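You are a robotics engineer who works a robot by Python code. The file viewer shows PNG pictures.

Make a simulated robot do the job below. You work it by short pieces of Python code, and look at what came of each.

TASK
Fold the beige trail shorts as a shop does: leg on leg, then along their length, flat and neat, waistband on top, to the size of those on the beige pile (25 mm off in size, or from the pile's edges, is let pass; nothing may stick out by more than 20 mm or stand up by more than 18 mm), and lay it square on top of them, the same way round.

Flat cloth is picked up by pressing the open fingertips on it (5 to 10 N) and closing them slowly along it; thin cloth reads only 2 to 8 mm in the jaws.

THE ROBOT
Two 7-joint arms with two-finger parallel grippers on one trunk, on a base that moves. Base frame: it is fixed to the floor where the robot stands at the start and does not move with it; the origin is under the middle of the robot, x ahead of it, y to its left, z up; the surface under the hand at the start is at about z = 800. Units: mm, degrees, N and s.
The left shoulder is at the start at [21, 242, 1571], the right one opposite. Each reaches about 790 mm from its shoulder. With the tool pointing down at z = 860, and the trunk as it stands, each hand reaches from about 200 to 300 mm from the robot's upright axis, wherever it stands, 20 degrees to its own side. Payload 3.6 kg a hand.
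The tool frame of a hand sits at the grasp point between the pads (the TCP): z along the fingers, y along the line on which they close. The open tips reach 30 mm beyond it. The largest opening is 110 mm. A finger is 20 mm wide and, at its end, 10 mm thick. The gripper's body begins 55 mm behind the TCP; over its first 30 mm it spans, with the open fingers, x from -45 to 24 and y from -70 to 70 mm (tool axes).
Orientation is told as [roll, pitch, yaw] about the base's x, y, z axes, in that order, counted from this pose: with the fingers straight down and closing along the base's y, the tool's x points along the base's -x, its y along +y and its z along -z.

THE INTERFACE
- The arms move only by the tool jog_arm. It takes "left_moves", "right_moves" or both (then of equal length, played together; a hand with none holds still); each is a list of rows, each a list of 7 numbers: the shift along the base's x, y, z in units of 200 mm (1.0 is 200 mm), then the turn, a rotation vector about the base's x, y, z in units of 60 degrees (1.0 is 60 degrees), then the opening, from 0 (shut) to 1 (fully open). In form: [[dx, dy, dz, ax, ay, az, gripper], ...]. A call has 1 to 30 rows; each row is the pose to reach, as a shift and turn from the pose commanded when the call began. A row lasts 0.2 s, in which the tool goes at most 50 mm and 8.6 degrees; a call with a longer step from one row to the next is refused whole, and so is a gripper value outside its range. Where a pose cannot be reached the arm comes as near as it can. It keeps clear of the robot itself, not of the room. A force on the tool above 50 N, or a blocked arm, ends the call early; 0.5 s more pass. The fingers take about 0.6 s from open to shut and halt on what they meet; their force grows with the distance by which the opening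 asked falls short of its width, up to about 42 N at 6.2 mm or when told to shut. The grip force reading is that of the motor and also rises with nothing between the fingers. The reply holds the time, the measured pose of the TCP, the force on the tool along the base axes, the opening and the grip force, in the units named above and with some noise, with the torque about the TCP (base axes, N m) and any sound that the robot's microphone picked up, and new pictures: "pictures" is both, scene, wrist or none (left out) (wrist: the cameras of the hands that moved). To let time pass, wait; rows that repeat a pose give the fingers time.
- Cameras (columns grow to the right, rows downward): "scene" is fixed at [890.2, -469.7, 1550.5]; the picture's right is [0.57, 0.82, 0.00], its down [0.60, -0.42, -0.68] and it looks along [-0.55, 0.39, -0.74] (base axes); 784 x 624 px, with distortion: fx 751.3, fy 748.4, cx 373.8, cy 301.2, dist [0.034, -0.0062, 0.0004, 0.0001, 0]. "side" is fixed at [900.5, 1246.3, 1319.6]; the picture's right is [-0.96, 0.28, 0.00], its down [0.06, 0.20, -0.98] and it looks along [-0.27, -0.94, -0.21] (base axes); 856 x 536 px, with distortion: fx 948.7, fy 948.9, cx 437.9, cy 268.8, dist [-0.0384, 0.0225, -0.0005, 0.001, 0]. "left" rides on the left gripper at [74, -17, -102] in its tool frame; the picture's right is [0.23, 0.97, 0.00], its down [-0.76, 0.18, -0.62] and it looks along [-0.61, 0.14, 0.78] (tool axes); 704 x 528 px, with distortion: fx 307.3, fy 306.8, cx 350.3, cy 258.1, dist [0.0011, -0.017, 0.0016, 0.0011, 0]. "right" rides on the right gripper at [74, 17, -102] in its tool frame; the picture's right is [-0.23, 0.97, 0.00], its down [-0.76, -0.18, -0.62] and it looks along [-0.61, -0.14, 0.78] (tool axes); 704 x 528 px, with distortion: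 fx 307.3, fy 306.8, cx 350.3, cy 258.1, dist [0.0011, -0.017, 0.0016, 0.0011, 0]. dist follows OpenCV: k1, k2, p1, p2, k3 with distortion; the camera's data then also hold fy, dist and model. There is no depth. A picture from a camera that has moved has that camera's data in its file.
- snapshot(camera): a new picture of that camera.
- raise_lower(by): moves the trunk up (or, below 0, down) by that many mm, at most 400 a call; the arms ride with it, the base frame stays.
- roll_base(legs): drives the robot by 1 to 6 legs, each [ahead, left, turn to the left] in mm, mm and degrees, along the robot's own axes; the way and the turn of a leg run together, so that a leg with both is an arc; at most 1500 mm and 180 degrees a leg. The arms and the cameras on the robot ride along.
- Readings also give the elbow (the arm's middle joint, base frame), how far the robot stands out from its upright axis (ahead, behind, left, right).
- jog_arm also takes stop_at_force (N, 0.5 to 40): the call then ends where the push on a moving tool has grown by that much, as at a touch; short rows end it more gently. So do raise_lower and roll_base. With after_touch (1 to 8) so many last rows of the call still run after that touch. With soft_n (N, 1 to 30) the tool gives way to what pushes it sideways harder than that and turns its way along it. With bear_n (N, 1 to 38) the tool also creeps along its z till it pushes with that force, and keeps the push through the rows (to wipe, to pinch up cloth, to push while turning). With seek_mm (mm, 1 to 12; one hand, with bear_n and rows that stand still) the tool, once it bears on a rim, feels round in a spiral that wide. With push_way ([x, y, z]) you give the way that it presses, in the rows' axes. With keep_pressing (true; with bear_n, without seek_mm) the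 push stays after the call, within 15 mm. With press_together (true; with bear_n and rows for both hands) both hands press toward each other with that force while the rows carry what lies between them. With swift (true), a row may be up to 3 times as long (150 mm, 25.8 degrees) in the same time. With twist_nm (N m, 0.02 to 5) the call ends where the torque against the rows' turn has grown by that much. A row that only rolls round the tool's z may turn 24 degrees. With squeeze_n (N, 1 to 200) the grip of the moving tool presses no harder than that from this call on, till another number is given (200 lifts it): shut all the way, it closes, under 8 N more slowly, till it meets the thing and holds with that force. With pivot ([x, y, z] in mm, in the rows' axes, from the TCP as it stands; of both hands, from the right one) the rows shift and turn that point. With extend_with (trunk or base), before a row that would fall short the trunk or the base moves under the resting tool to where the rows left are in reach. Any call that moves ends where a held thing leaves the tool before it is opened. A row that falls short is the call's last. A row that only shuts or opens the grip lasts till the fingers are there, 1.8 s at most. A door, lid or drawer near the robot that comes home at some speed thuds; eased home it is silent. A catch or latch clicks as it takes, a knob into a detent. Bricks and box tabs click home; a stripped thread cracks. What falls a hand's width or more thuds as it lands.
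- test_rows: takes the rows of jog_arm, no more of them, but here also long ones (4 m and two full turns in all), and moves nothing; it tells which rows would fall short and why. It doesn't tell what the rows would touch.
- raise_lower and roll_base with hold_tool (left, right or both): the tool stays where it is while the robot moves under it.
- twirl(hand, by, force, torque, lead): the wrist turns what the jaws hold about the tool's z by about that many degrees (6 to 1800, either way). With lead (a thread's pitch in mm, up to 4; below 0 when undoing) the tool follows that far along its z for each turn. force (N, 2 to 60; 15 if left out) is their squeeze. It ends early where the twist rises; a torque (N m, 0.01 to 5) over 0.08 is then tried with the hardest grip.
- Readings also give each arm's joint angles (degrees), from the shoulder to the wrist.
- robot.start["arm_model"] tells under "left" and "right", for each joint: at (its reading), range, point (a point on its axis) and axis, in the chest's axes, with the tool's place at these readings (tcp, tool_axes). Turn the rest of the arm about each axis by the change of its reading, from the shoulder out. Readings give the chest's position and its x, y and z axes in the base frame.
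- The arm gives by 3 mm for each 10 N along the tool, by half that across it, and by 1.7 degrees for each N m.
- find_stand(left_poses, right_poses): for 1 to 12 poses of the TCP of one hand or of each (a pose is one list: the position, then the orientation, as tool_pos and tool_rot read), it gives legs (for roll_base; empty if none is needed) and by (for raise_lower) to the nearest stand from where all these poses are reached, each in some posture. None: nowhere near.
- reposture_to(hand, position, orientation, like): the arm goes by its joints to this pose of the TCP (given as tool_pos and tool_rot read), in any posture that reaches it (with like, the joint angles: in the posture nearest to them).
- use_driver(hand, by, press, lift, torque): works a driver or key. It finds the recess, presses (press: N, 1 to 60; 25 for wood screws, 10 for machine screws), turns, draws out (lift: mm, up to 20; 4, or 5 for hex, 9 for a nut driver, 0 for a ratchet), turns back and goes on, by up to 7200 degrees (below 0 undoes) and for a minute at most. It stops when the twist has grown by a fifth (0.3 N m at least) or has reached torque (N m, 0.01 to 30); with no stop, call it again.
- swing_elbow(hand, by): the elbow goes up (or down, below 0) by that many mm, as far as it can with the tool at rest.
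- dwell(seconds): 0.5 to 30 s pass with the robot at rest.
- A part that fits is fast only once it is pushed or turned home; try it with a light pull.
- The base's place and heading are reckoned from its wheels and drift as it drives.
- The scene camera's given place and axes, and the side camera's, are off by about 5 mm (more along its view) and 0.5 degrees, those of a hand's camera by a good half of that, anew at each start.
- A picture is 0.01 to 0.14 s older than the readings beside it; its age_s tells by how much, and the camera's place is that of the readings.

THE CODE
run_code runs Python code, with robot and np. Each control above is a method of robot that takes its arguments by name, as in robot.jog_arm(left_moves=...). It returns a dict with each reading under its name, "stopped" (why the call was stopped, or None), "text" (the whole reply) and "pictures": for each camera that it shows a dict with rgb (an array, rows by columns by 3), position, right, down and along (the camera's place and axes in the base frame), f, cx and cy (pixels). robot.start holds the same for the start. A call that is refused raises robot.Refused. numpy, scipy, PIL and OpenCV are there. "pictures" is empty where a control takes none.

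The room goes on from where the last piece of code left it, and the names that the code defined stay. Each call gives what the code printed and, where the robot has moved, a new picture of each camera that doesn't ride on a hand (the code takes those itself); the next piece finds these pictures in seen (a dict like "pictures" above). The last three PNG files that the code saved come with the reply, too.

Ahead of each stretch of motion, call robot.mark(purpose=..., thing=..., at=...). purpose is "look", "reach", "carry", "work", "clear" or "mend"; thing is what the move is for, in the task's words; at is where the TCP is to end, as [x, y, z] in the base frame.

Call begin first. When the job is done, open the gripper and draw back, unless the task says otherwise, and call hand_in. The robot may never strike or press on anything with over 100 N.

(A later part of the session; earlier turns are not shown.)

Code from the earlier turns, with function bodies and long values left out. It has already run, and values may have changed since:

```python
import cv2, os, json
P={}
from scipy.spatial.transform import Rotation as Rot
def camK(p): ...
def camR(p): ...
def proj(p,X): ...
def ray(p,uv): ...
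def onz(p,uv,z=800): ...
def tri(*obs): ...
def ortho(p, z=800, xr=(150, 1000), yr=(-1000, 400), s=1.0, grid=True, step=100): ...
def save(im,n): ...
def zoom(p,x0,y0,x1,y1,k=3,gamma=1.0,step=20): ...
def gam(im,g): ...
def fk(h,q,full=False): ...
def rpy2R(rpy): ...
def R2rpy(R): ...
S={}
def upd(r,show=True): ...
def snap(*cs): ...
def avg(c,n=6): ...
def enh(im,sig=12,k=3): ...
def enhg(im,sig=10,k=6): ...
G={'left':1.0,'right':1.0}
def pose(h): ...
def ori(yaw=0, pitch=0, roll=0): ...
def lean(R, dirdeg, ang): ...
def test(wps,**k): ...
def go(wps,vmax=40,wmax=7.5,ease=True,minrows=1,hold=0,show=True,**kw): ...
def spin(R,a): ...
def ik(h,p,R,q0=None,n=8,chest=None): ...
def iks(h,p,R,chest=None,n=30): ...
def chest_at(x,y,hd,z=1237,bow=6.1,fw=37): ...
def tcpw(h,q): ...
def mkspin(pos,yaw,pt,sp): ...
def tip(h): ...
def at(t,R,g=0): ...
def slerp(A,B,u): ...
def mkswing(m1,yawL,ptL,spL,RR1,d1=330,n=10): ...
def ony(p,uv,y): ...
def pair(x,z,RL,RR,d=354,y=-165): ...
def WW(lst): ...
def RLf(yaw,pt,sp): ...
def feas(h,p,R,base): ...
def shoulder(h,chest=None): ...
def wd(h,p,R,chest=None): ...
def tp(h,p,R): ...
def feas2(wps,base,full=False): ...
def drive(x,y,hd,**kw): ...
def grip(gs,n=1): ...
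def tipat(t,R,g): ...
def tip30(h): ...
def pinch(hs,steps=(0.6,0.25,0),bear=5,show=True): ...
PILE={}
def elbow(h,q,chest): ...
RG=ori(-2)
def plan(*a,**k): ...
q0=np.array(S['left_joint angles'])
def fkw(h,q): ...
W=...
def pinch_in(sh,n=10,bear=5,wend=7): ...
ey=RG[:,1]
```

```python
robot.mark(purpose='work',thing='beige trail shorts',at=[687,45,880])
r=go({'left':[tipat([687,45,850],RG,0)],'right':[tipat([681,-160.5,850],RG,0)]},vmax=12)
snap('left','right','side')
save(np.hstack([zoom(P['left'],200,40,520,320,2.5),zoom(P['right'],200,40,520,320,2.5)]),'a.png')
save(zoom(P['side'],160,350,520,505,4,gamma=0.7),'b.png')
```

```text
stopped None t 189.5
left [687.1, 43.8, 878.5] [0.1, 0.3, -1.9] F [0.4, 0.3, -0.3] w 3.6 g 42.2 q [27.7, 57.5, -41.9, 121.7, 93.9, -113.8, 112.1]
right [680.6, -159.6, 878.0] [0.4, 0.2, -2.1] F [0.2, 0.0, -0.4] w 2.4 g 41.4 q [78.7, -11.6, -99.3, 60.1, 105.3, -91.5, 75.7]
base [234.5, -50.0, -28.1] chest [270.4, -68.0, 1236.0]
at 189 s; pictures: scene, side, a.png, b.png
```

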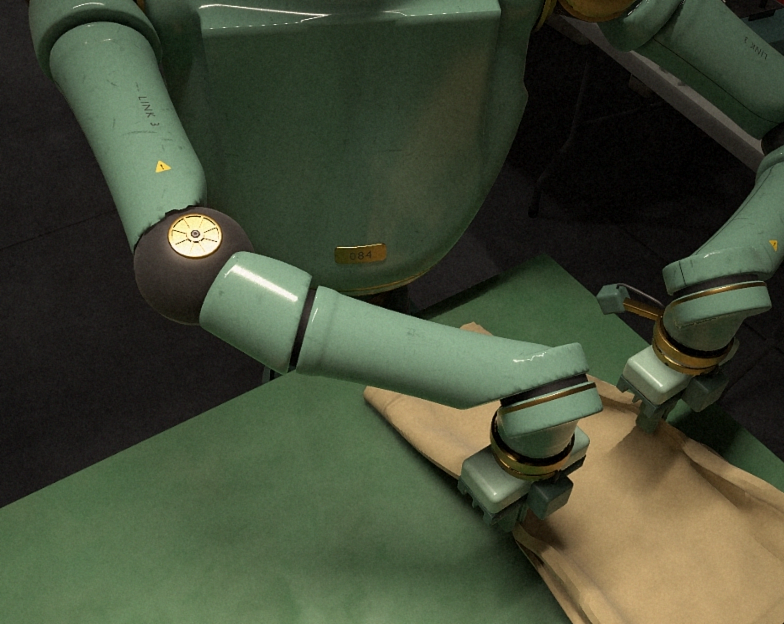

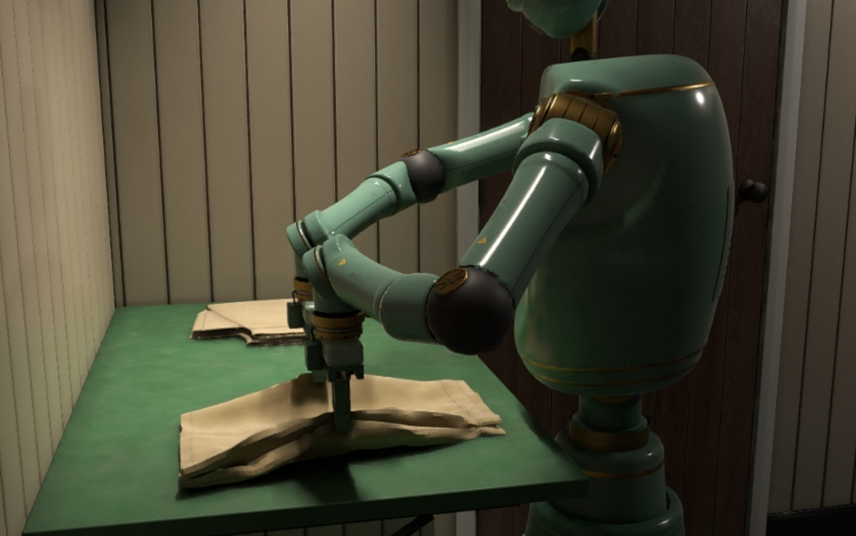

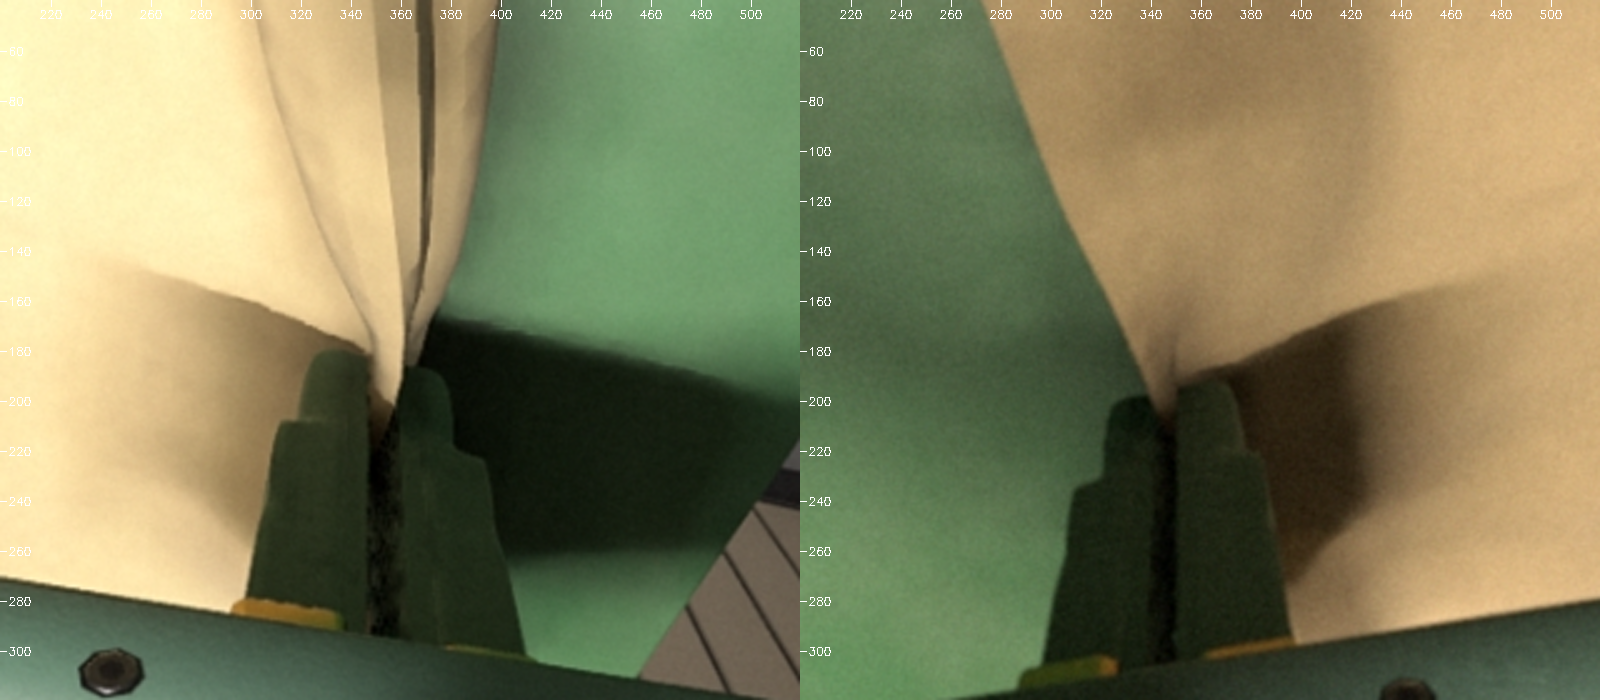

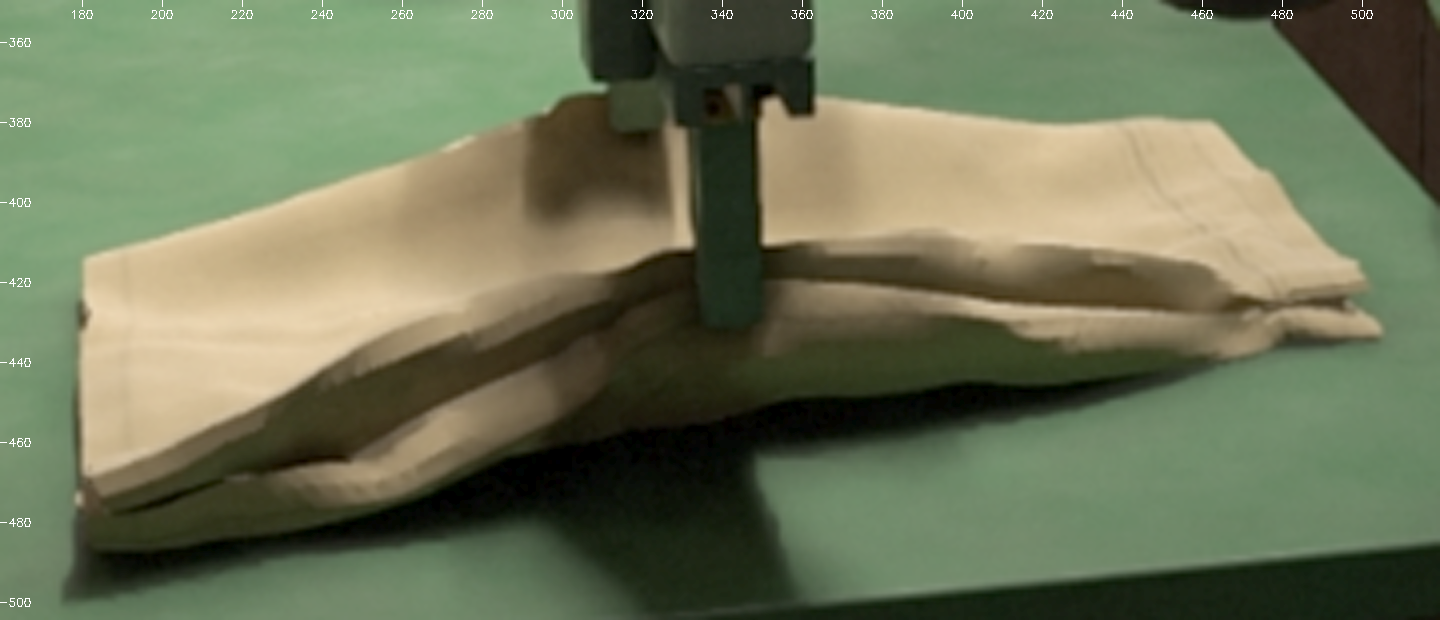

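```python
robot.mark(purpose='mend',thing='beige trail shorts',at=[688,75,860])
r=go({'left':[tipat([687,46,812],RG,0)],'right':[tipat([681,-160.5,809],RG,0)]},vmax=12,show=False)
RGt=lean(RG,-92,9)
r=go({'left':[tipat([687,55,815],RG,0.2),tipat([688,68,828],slerp(RG,RGt,.6),0.45),tipat([688,74,842],RGt,0.56)]},vmax=6)
avg('left',3); snap('side')
save(np.hstack([zoom(P['left'],200,40,520,320,2.5),enh(ortho(P['left'],z=815,xr=(610,785),yr=(-20,140),s=4,step=20),k=1.5)]),'a.png')
save(zoom(P['side'],160,350,520,505,4,gamma=0.7),'b.png')
```

```text
stopped None t 193.2
left [688.0, 78.6, 872.2] [-8.9, 0.1, -1.7] F [0.4, 0.4, 0.1] w 62.4 g 0.1 q [12.6, 67.6, -30.6, 123.1, 88.7, -90.4, 94.6]
right [680.5, -160.4, 839.7] [0.0, -0.1, -2.1] F [-0.5, -0.4, 2.3] w 2.4 g 41.7 q [74.1, -13.5, -100.5, 54.0, 100.7, -87.5, 71.4]
base [234.5, -50.0, -28.1] chest [270.0, -67.8, 1236.1]
at 193 s; pictures: scene, side, a.png, b.png
```

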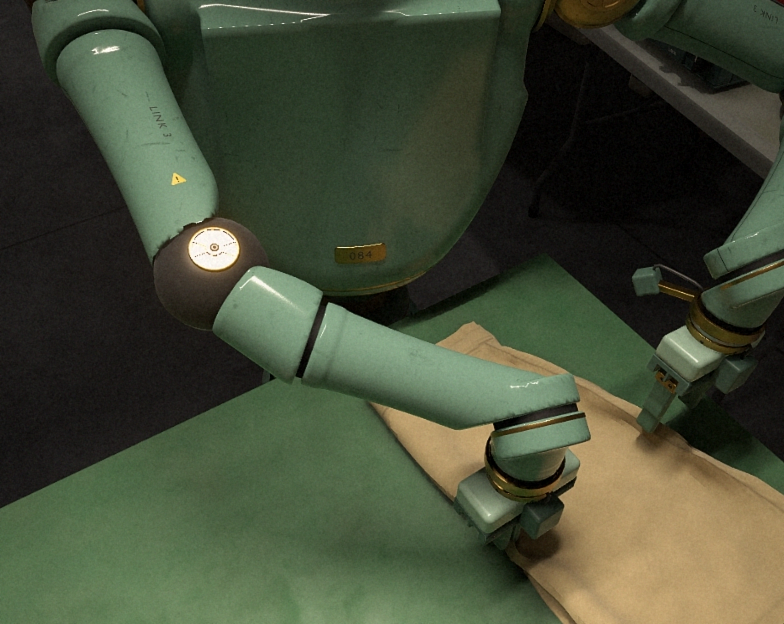

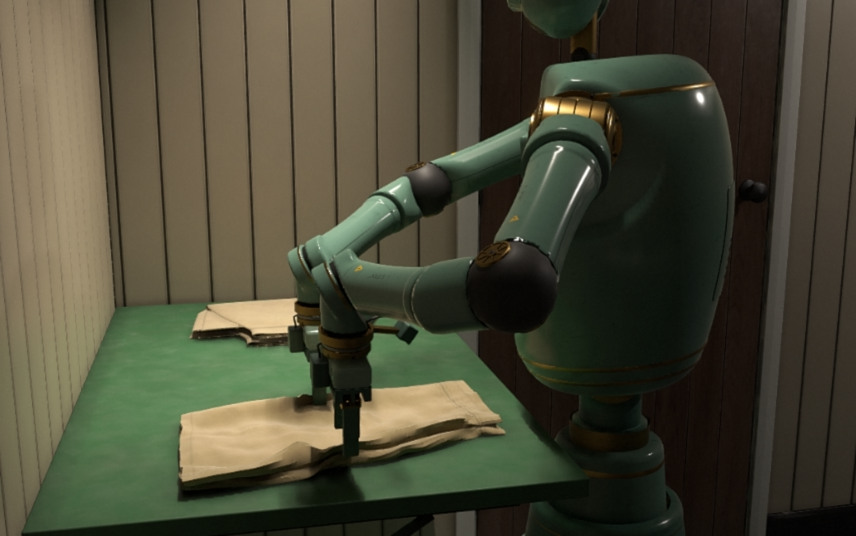

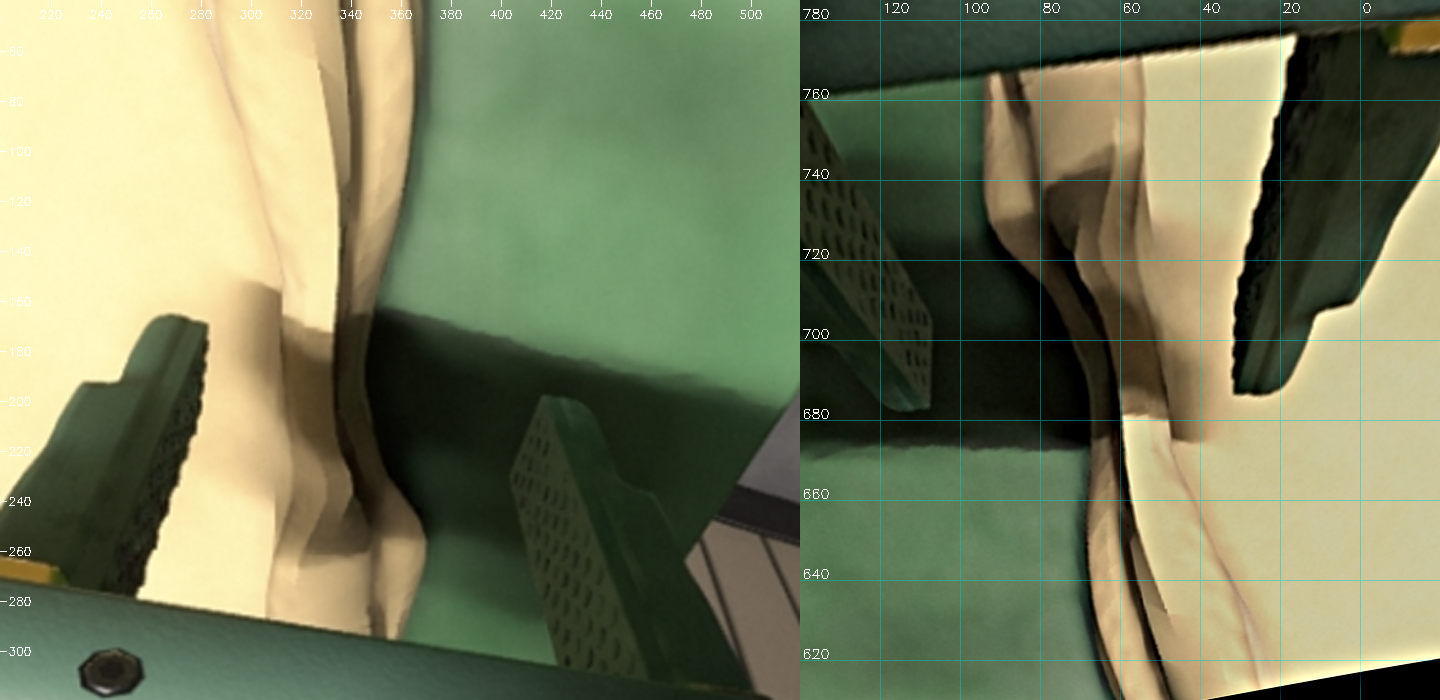

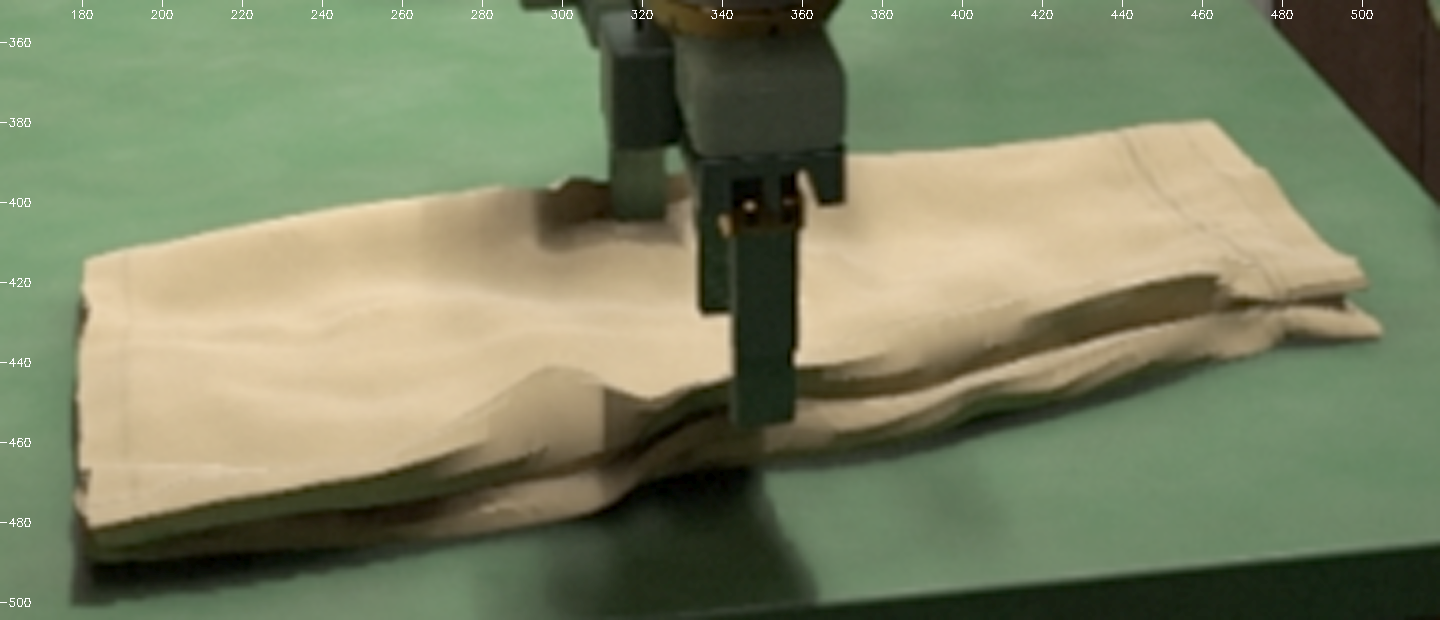

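```python
robot.mark(purpose='mend',thing='beige trail shorts',at=[688,42,836])
r=go({'left':[tipat([688,60,832],RGt,0.48),tipat([688,59,818],RGt,0.46)]},vmax=8,show=False)
r=go({'left':[tipat([688,59,800],RGt,0.46)]},vmax=4,ease=False,stop_at_force=3.5)
print(tip30('left'))
snap('left'); a=zoom(P['left'],200,40,520,320,2.5)
r=pinch_in({'left':-RG[:,1]+np.array([0,0,-0.12])},bear=7,wend=8)
print(tip30('left'),tip30('right'))
snap('left','side')
save(np.hstack([a,zoom(P['left'],200,40,520,320,2.5)]),'a.png')
save(zoom(P['side'],240,380,460,505,6,gamma=0.7),'b.png')
```

```text
stopped stopped in row 5 (left hand): the force on the tool changed by as much as was asked; the commanded pose now lies on the row's line, as far along as the tool got t 196.0
left [687.8, 63.7, 836.6] [-9.0, -0.3, -2.1] F [-0.2, 0.3, 2.0] w 52.2 g 0.1 q [12.9, 61.2, -33.5, 118.4, 82.5, -89.7, 92.6]
right [680.5, -160.5, 840.1] [0.0, -0.1, -2.1] F [-0.3, -0.3, 1.9] w 2.4 g 42.4 q [74.2, -13.5, -100.5, 54.1, 100.7, -87.5, 71.5]
base [234.5, -50.0, -28.1] chest [269.9, -67.9, 1236.1]
[687.8  59.  807. ]
stopped None t 198.6
left [687.5, 40.4, 834.5] [-9.0, 0.0, -2.0] F [0.6, 2.7, 7.0] w 4.5 g 42.5 q [16.7, 56.8, -36.1, 117.1, 82.3, -93.9, 95.7]
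right [680.3, -160.2, 840.5] [0.0, -0.1, -2.1] F [-0.1, -0.4, 1.5] w 2.4 g 41.7 q [74.2, -13.5, -100.5, 54.2, 100.7, -87.6, 71.5]
base [234.5, -50.0, -28.1] chest [269.6, -67.5, 1236.2]
[687.3  35.7 804.9] [ 680.4 -160.2  810.5]
at 199 s; pictures: scene, side, a.png, b.png
```

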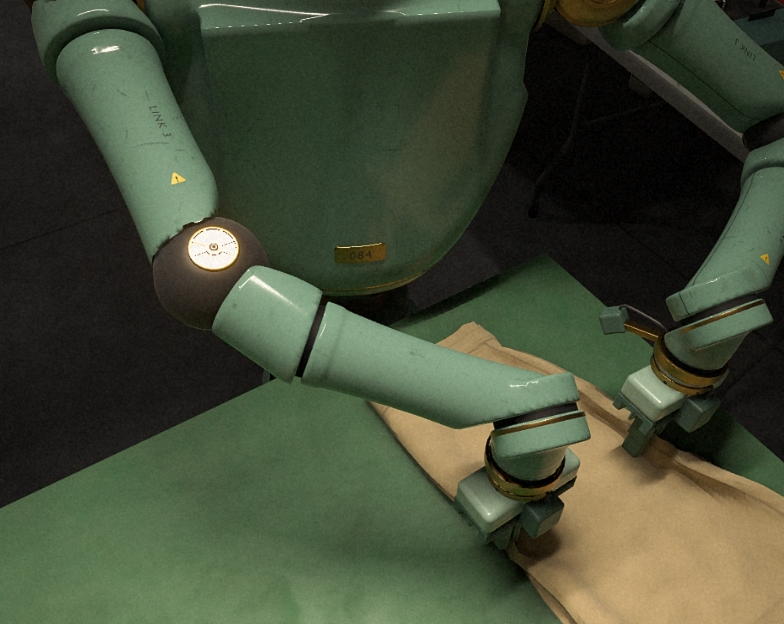

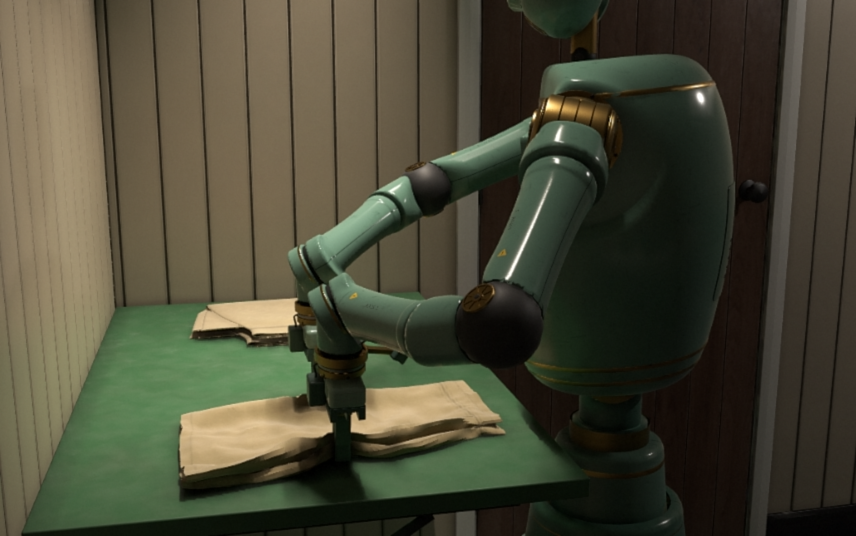

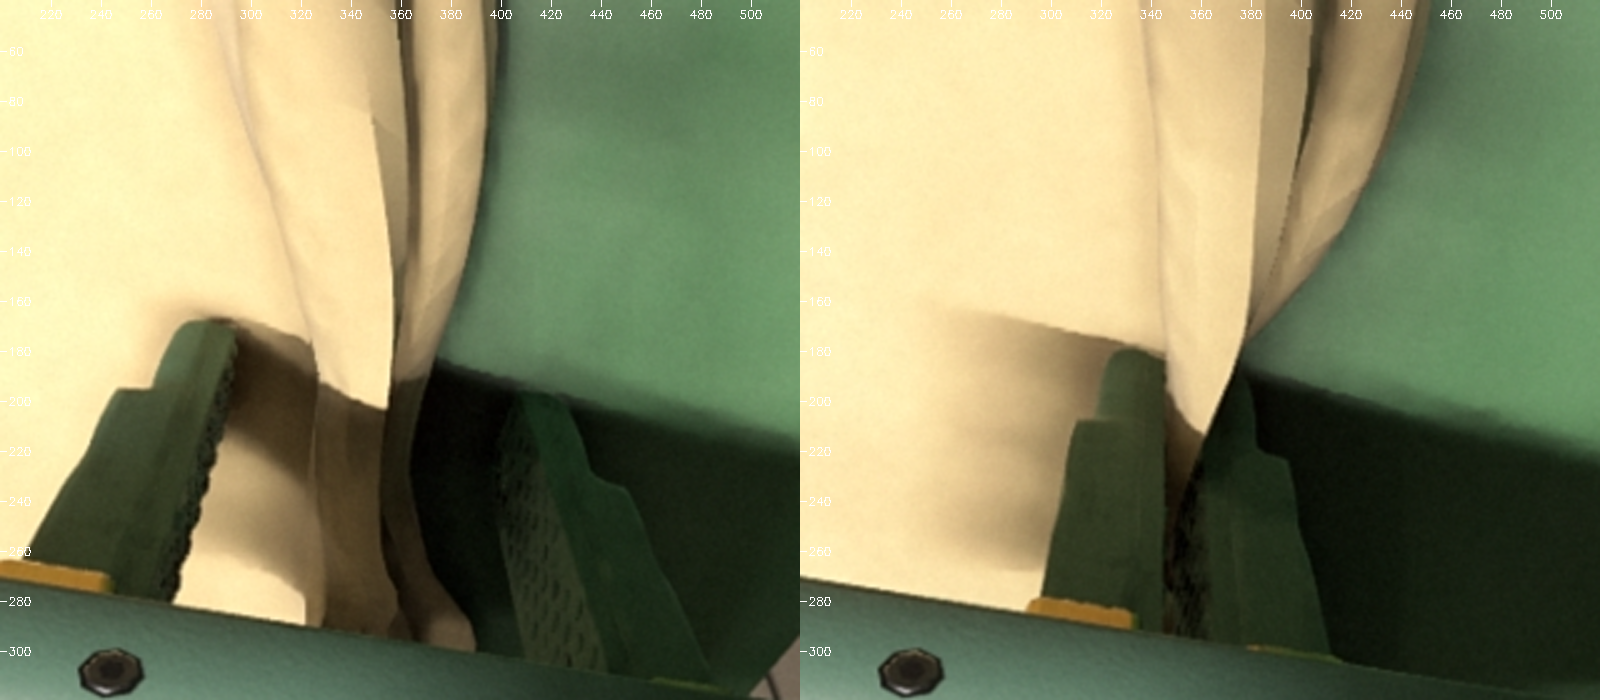

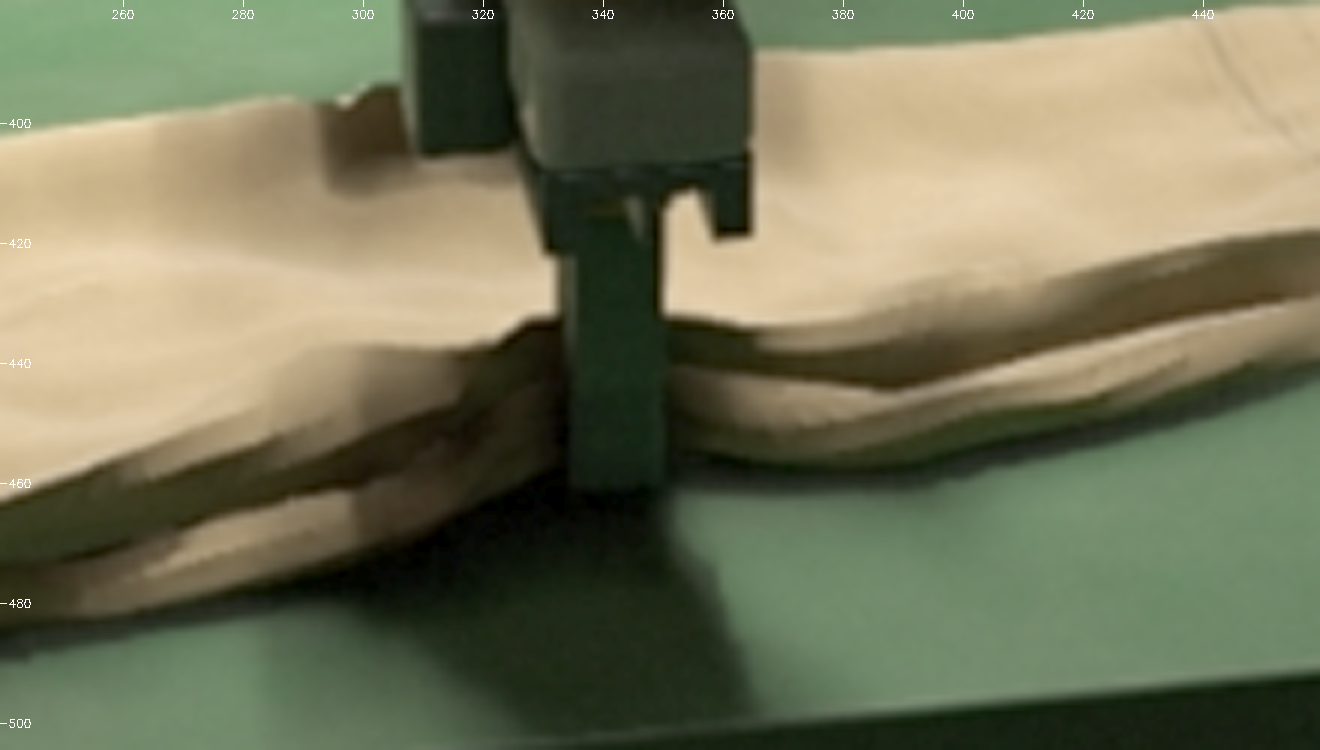

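```python
robot.mark(purpose='work',thing='beige trail shorts',at=[687,50,1125])
RLu=lean(lean(RG,-92,28),0,5); RRu=lean(lean(RG,88,15),0,20)
W={'left':[tipat([687,40,880],slerp(RGt,RLu,.4),0),tipat([687,41,1098],RLu,0)],'right':[tipat([680,-160.5,880],slerp(RG,RRu,.4),0),tipat([680,-160.5,1098],RRu,0)]}
if 'every row' in test(W,vmax=20)['text']:
    r=go(W,vmax=20,hold=3)
    snap('left','right','side')
    save(np.hstack([P['left']['rgb'],P['right']['rgb']]),'a.png')
    save(zoom(P['side'],230,170,460,490,3.5,gamma=0.6),'b.png')
```

```text
17 rows: every row is in reach
stopped None t 202.6
left [685.6, 55.1, 1122.5] [-27.9, -4.7, -2.0] F [1.0, 0.0, -1.2] w 4.5 g 42.2 q [25.3, 104.4, -13.5, 136.1, 130.1, -67.1, 81.8]
right [670.8, -168.3, 1124.1] [15.5, -19.9, -2.2] F [0.1, -0.2, -0.3] w 2.4 g 42.2 q [99.8, 8.4, -82.7, 96.7, 110.3, -88.6, 87.1]
base [234.5, -50.0, -28.1] chest [270.2, -67.7, 1236.1]
at 203 s; pictures: scene, side, a.png, b.png
```

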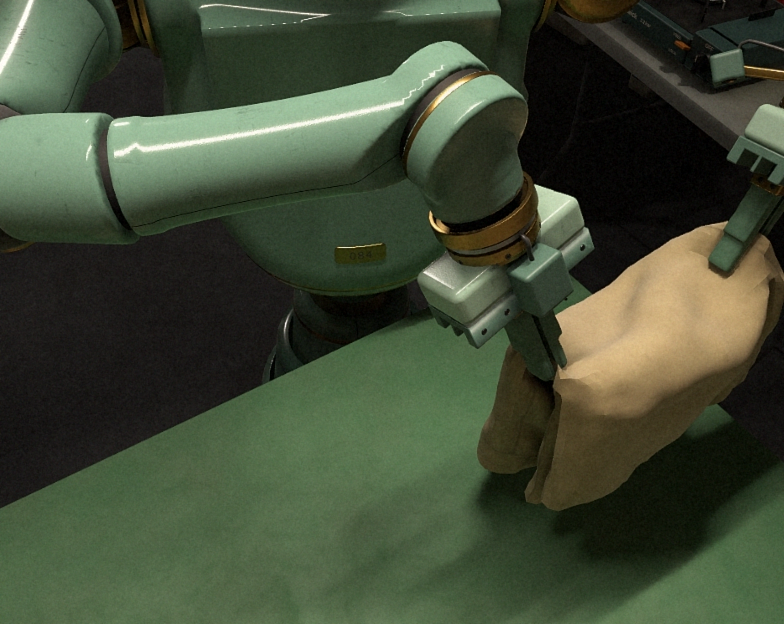

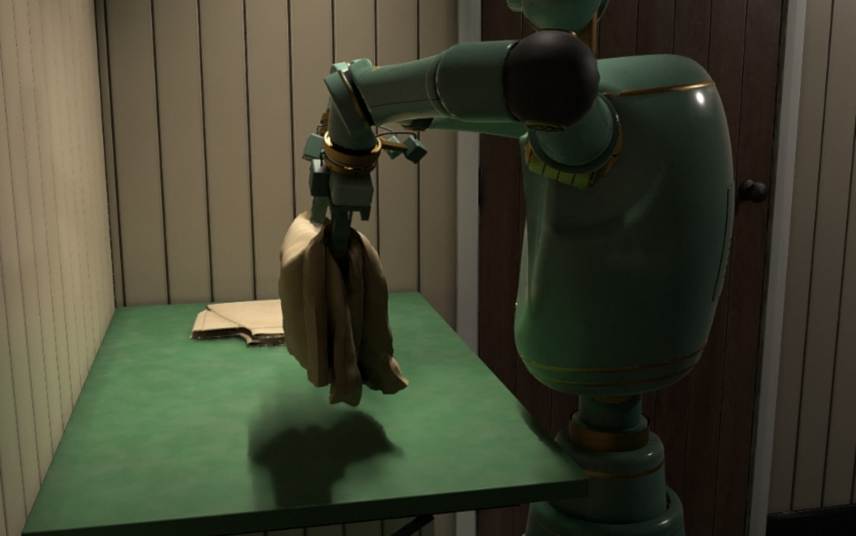

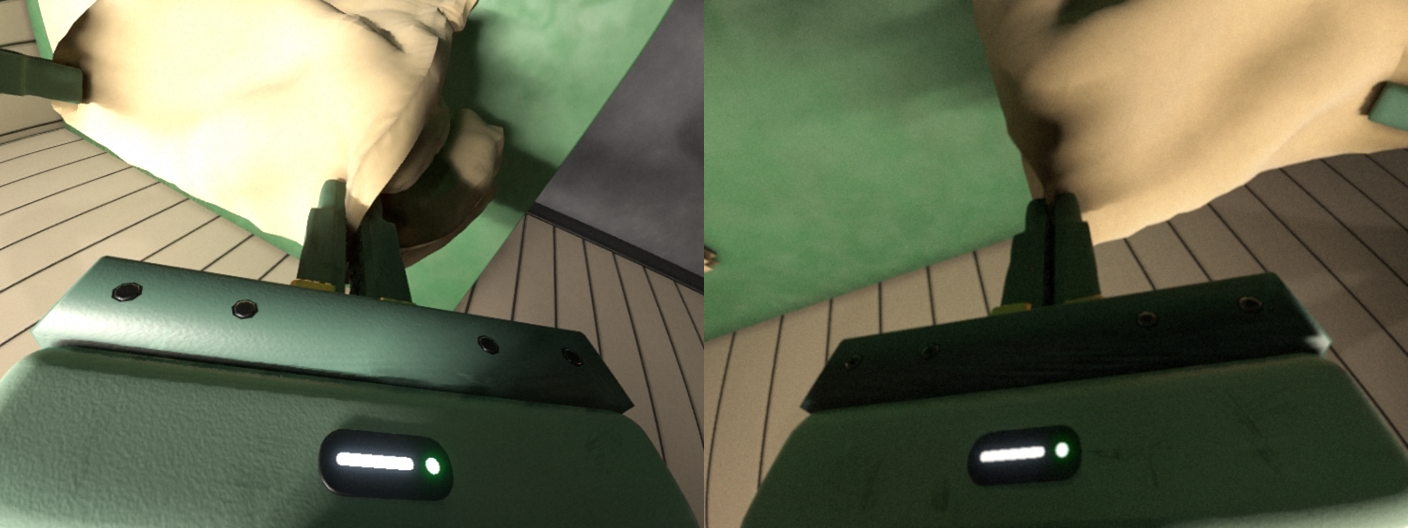

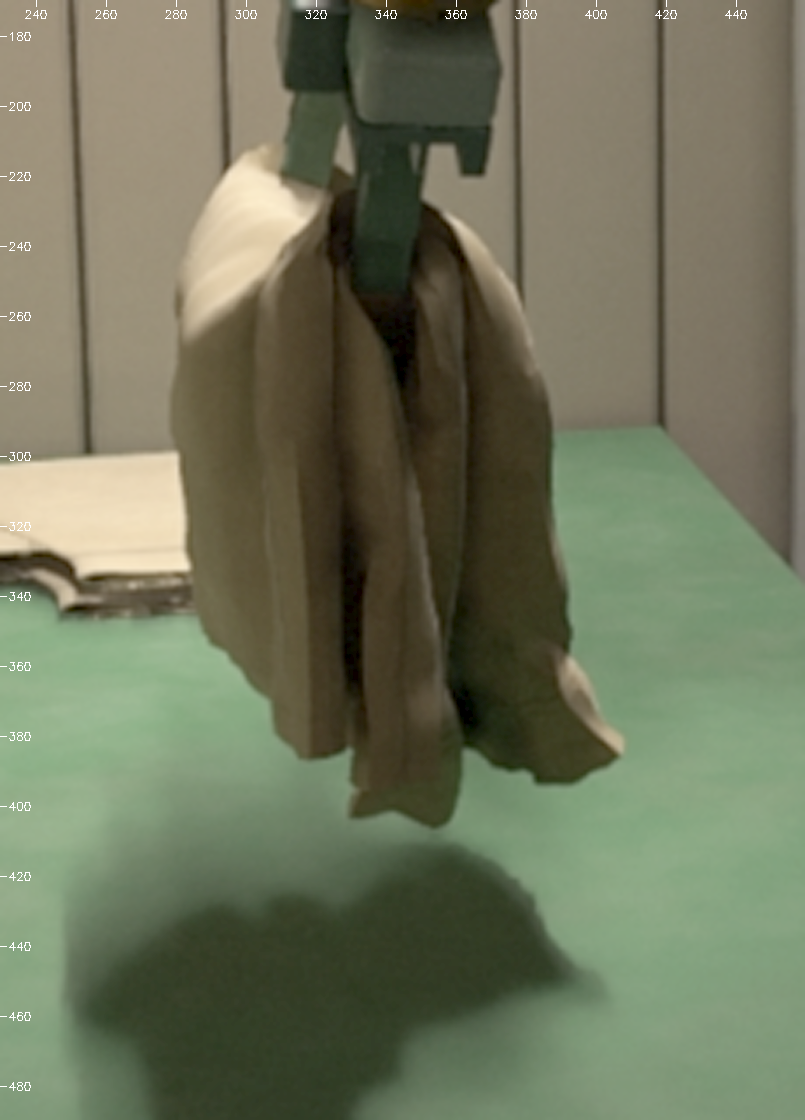

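```python
def Rz(a): return Rot.from_euler('z',a,degrees=True).as_matrix()
def hand_R(h,yaw,inw,fw):
    # yaw: way the fold leads; inw: fingers lean toward the other hand; fw: fingers lean ahead
    return lean(lean(ori(yaw),yaw+(-90 if h=='left' else 90),inw),yaw,fw)
def pairw(m,yaw,z,Lp,Rp,d=202):
    e=Rz(yaw)@[0,1,0]; m=np.array([m[0],m[1],z],float)
    return tipat(m+e*d/2,hand_R('left',yaw,*Lp),0),tipat(m-e*d/2,hand_R('right',yaw,*Rp),0)
def layplan(y0=-490):
    return [pairw((685,y0),-92,1075,(22,10),(12,0)),pairw((684,y0-30),-92,1030,(20,10),(12,0)),pairw((682,y0-90),-92,995,(18,12),(12,3)),
            pairw((679,-670),-92,935,(14,16),(12,6)),pairw((676,-750),-92,880,(8,20),(12,8)),pairw((675,-797),-92,850,(5,22),(12,8))]
def tocur(w,base):
    bx,by,bh=S['robot x, y, heading']; Q=Rz(bh-base[2]); return (Q@(w[0]-[base[0],base[1],0])+[bx,by,0],Q@w[1],0)
def turnplan(base,y0=-490,n=8):
    bx,by,bh=S['robot x, y, heading']; Q=Rz(bh-base[2]); m1=(Q@np.array([685-base[0],y0-base[1],0]))[:2]+[bx,by]; yaw1=-92+bh-base[2]
    m0=(tip30('left')+tip30('right'))[:2]/2
    return [pairw(m0+(m1-m0)*u,-2+(yaw1+2)*u,1098-23*u,(28-6*u,5+5*u),(15-3*u,20-20*u)) for u in np.arange(1,n+1)/n]
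for base in[(240,-400,-45),(240,-420,-40),(240,-430,-45),(240,-400,-50),(240,-450,-38),(240,-380,-50),(220,-430,-45)]:
    lp=layplan(); seq=turnplan(base)+[(tocur(a,base),tocur(b,base)) for a,b in lp[1:]]
    c=chest_at(*base)
    print(base,wd('left',*lp[-1][0][:2],chest=c),wd('right',*lp[-1][1][:2],chest=c),feas2(WW(seq),S['robot x, y, heading'],True)[:420])
```

```text
(240, -400, -45) 597 479 every row is in reach
(240, -420, -40) 603 453 every row is in reach
(240, -430, -45) 575 470 every row is in reach
(240, -400, -50) 577 498 every row is in reach
(240, -450, -38) 589 438 every row is in reach
(240, -380, -50) 592 505 every row is in reach
(220, -430, -45) 587 488 every row is in reach
at 206 s; pictures: scene, side
```

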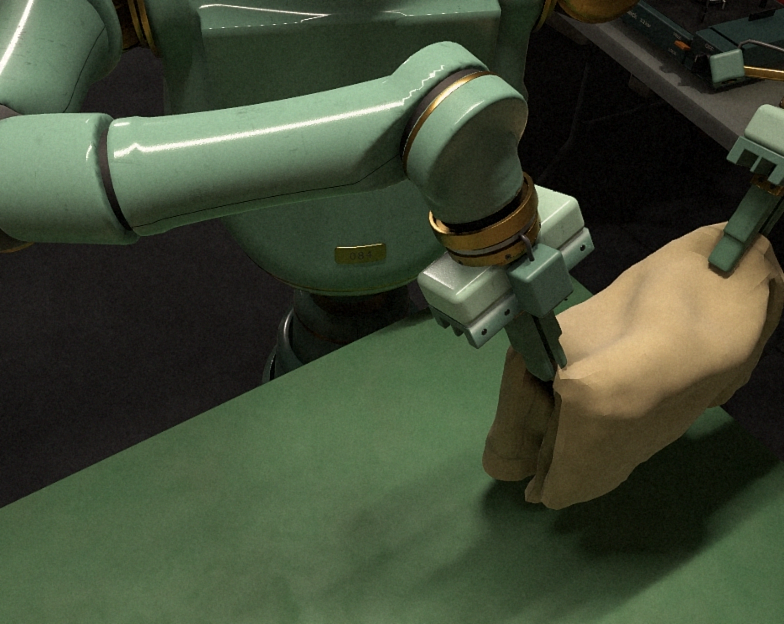

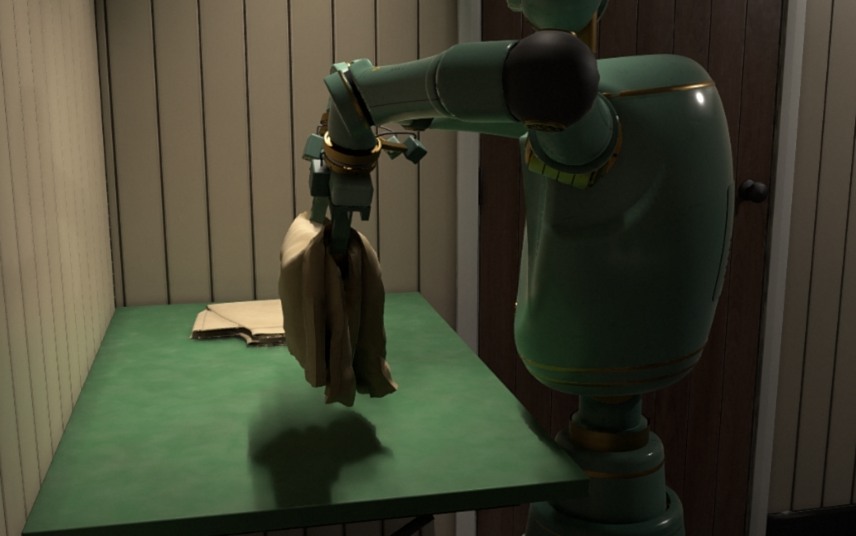

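```python
BASE=(238,-405,-51)
robot.mark(purpose='carry',thing='beige trail shorts',at=[776,-790,878])
W=WW(turnplan(BASE))
if 'every row' in test(W,vmax=20,wmax=5.5)['text']:
    r=go(W,vmax=20,wmax=5.5)
    bx,by,bh=S['robot x, y, heading']
    el=Rz(BASE[2]-bh)@(np.array(S['right_elbow'])-[bx,by,0])+[BASE[0],BASE[1],0]; print('right elbow there',el,S['stands out'])
    if el[1]>-850 and not r['stopped']:
        r=drive(*BASE)
        print(tip30('left'),tip30('right'),S['right_elbow'])
        snap('left','right','side')
        save(np.hstack([P['left']['rgb'],P['right']['rgb']]),'a.png')
        save(zoom(P['side'],160,140,400,400,4,gamma=0.6),'b.png')
```

```text
15 rows: every row is in reach
stopped None t 209.7
left [782.1, 90.4, 1102.5] [-21.9, -10.2, -69.0] F [0.1, 0.5, -1.3] w 4.5 g 42.1 q [59.6, 68.4, -35.0, 98.0, 157.4, -138.1, 39.7]
right [579.1, 7.4, 1104.3] [12.4, 0.0, -68.9] F [0.6, -0.1, -0.7] w 2.4 g 42.0 q [126.2, -22.9, -98.5, 89.8, 129.3, -76.6, 172.4]
base [234.5, -50.0, -28.1] chest [270.3, -67.7, 1236.2]
right elbow there [ 355.2 -696.7 1369. ] [490.0, 320.0, 600.0, 310.0]
stopped None t 213.6
left [798.4, -492.2, 1102.7] [-21.9, -10.2, -92.2] F [0.1, 0.5, -1.4] w 4.5 g 42.3 q [59.5, 68.4, -34.9, 98.3, 157.3, -138.0, 39.7]
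right [578.9, -487.9, 1104.6] [12.4, -0.1, -92.1] F [0.5, -0.4, -0.7] w 2.4 g 41.6 q [126.3, -22.9, -98.5, 90.0, 129.3, -76.6, 172.5]
base [239.0, -405.2, -51.3] chest [266.4, -435.7, 1236.2]
[ 787.  -496.7 1075.3] [ 585.3 -488.2 1075.3] [356.1, -697.9, 1369.1]
at 214 s; pictures: scene, side, a.png, b.png
```

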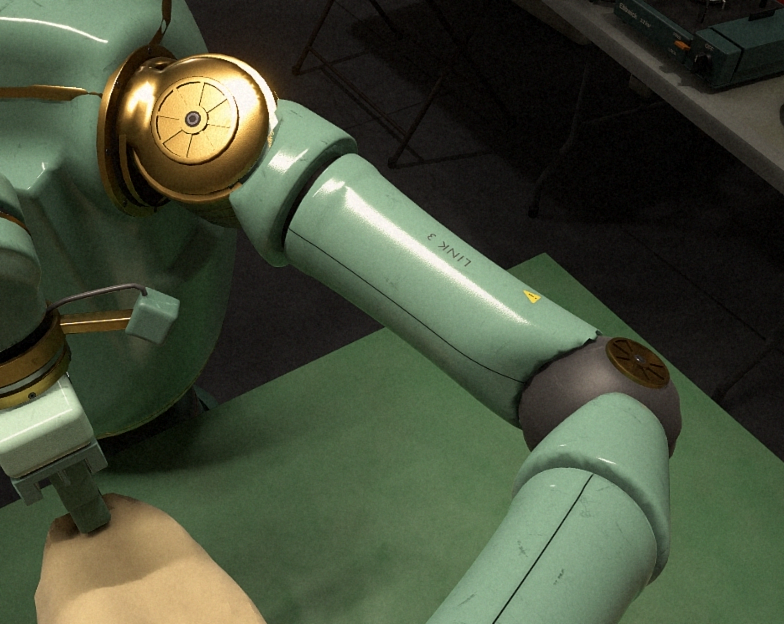

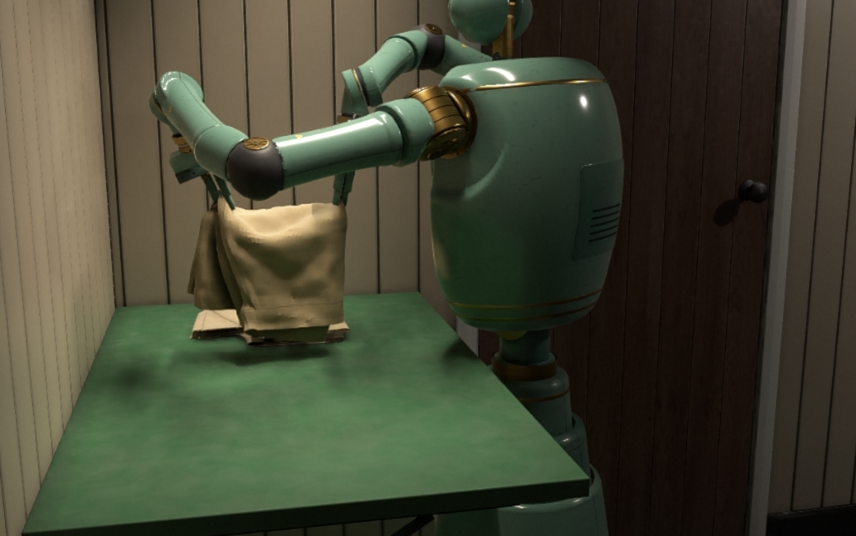

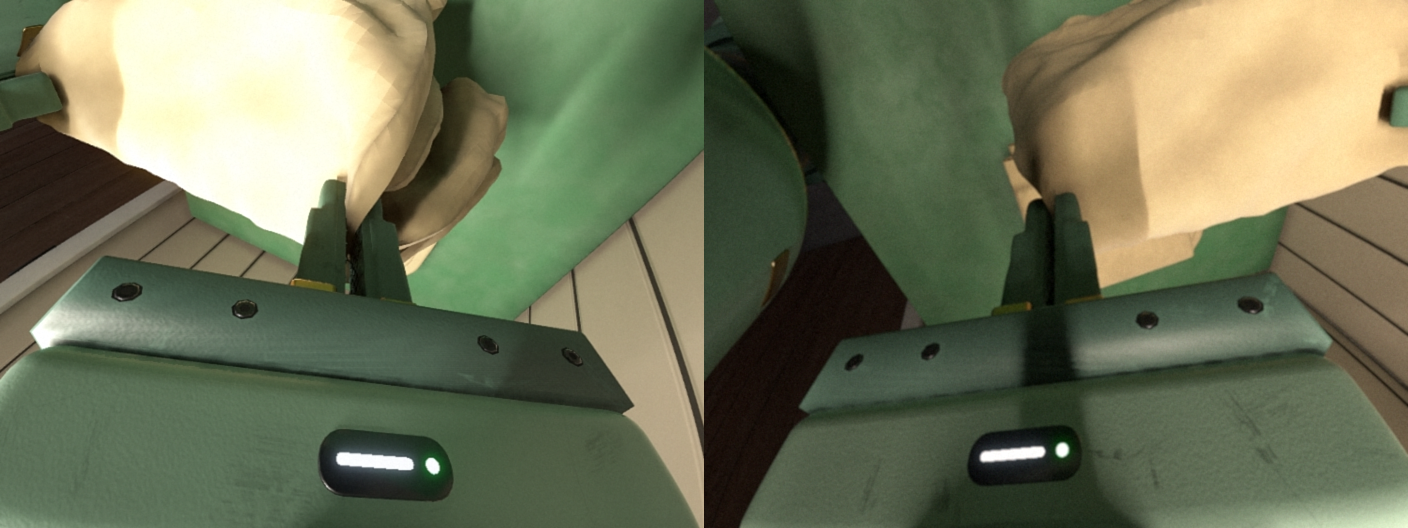

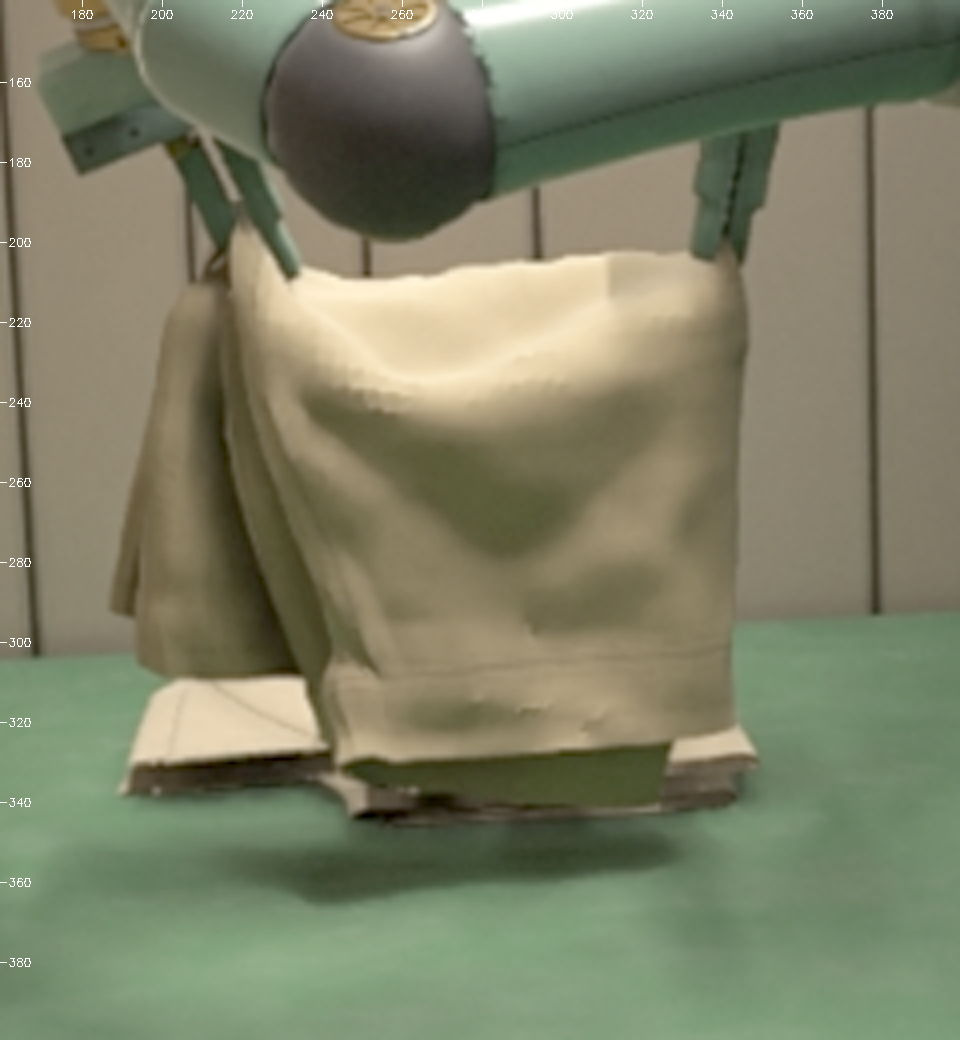

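```python
avg('right',3); avg('left',3); avg('side',3)
def mark_pts(p,pts,box,k=4,gamma=0.8):
    im=zoom(p,*box,k,gamma=gamma,step=10)
    for nm,X in pts.items():
        u=((proj(p,X)-box[:2]+.5)*k).astype(int); cv2.drawMarker(im,tuple(u.tolist()),(255,0,0),0,12,1); cv2.putText(im,nm,tuple((u+5).tolist()),0,0.5,(255,0,0),1)
    return im
save(np.hstack([mark_pts(P['right'],PILE,(280,120,520,300)),mark_pts(P['left'],PILE,(380,120,500,300))]),'a.png')
pts=dict(PILE); pts['L']=tip30('left'); pts['R']=tip30('right')
save(mark_pts(P['side'],pts,(170,180,370,360),5,0.6),'b.png')
```

```text
at 216 s; pictures: a.png, b.png
```

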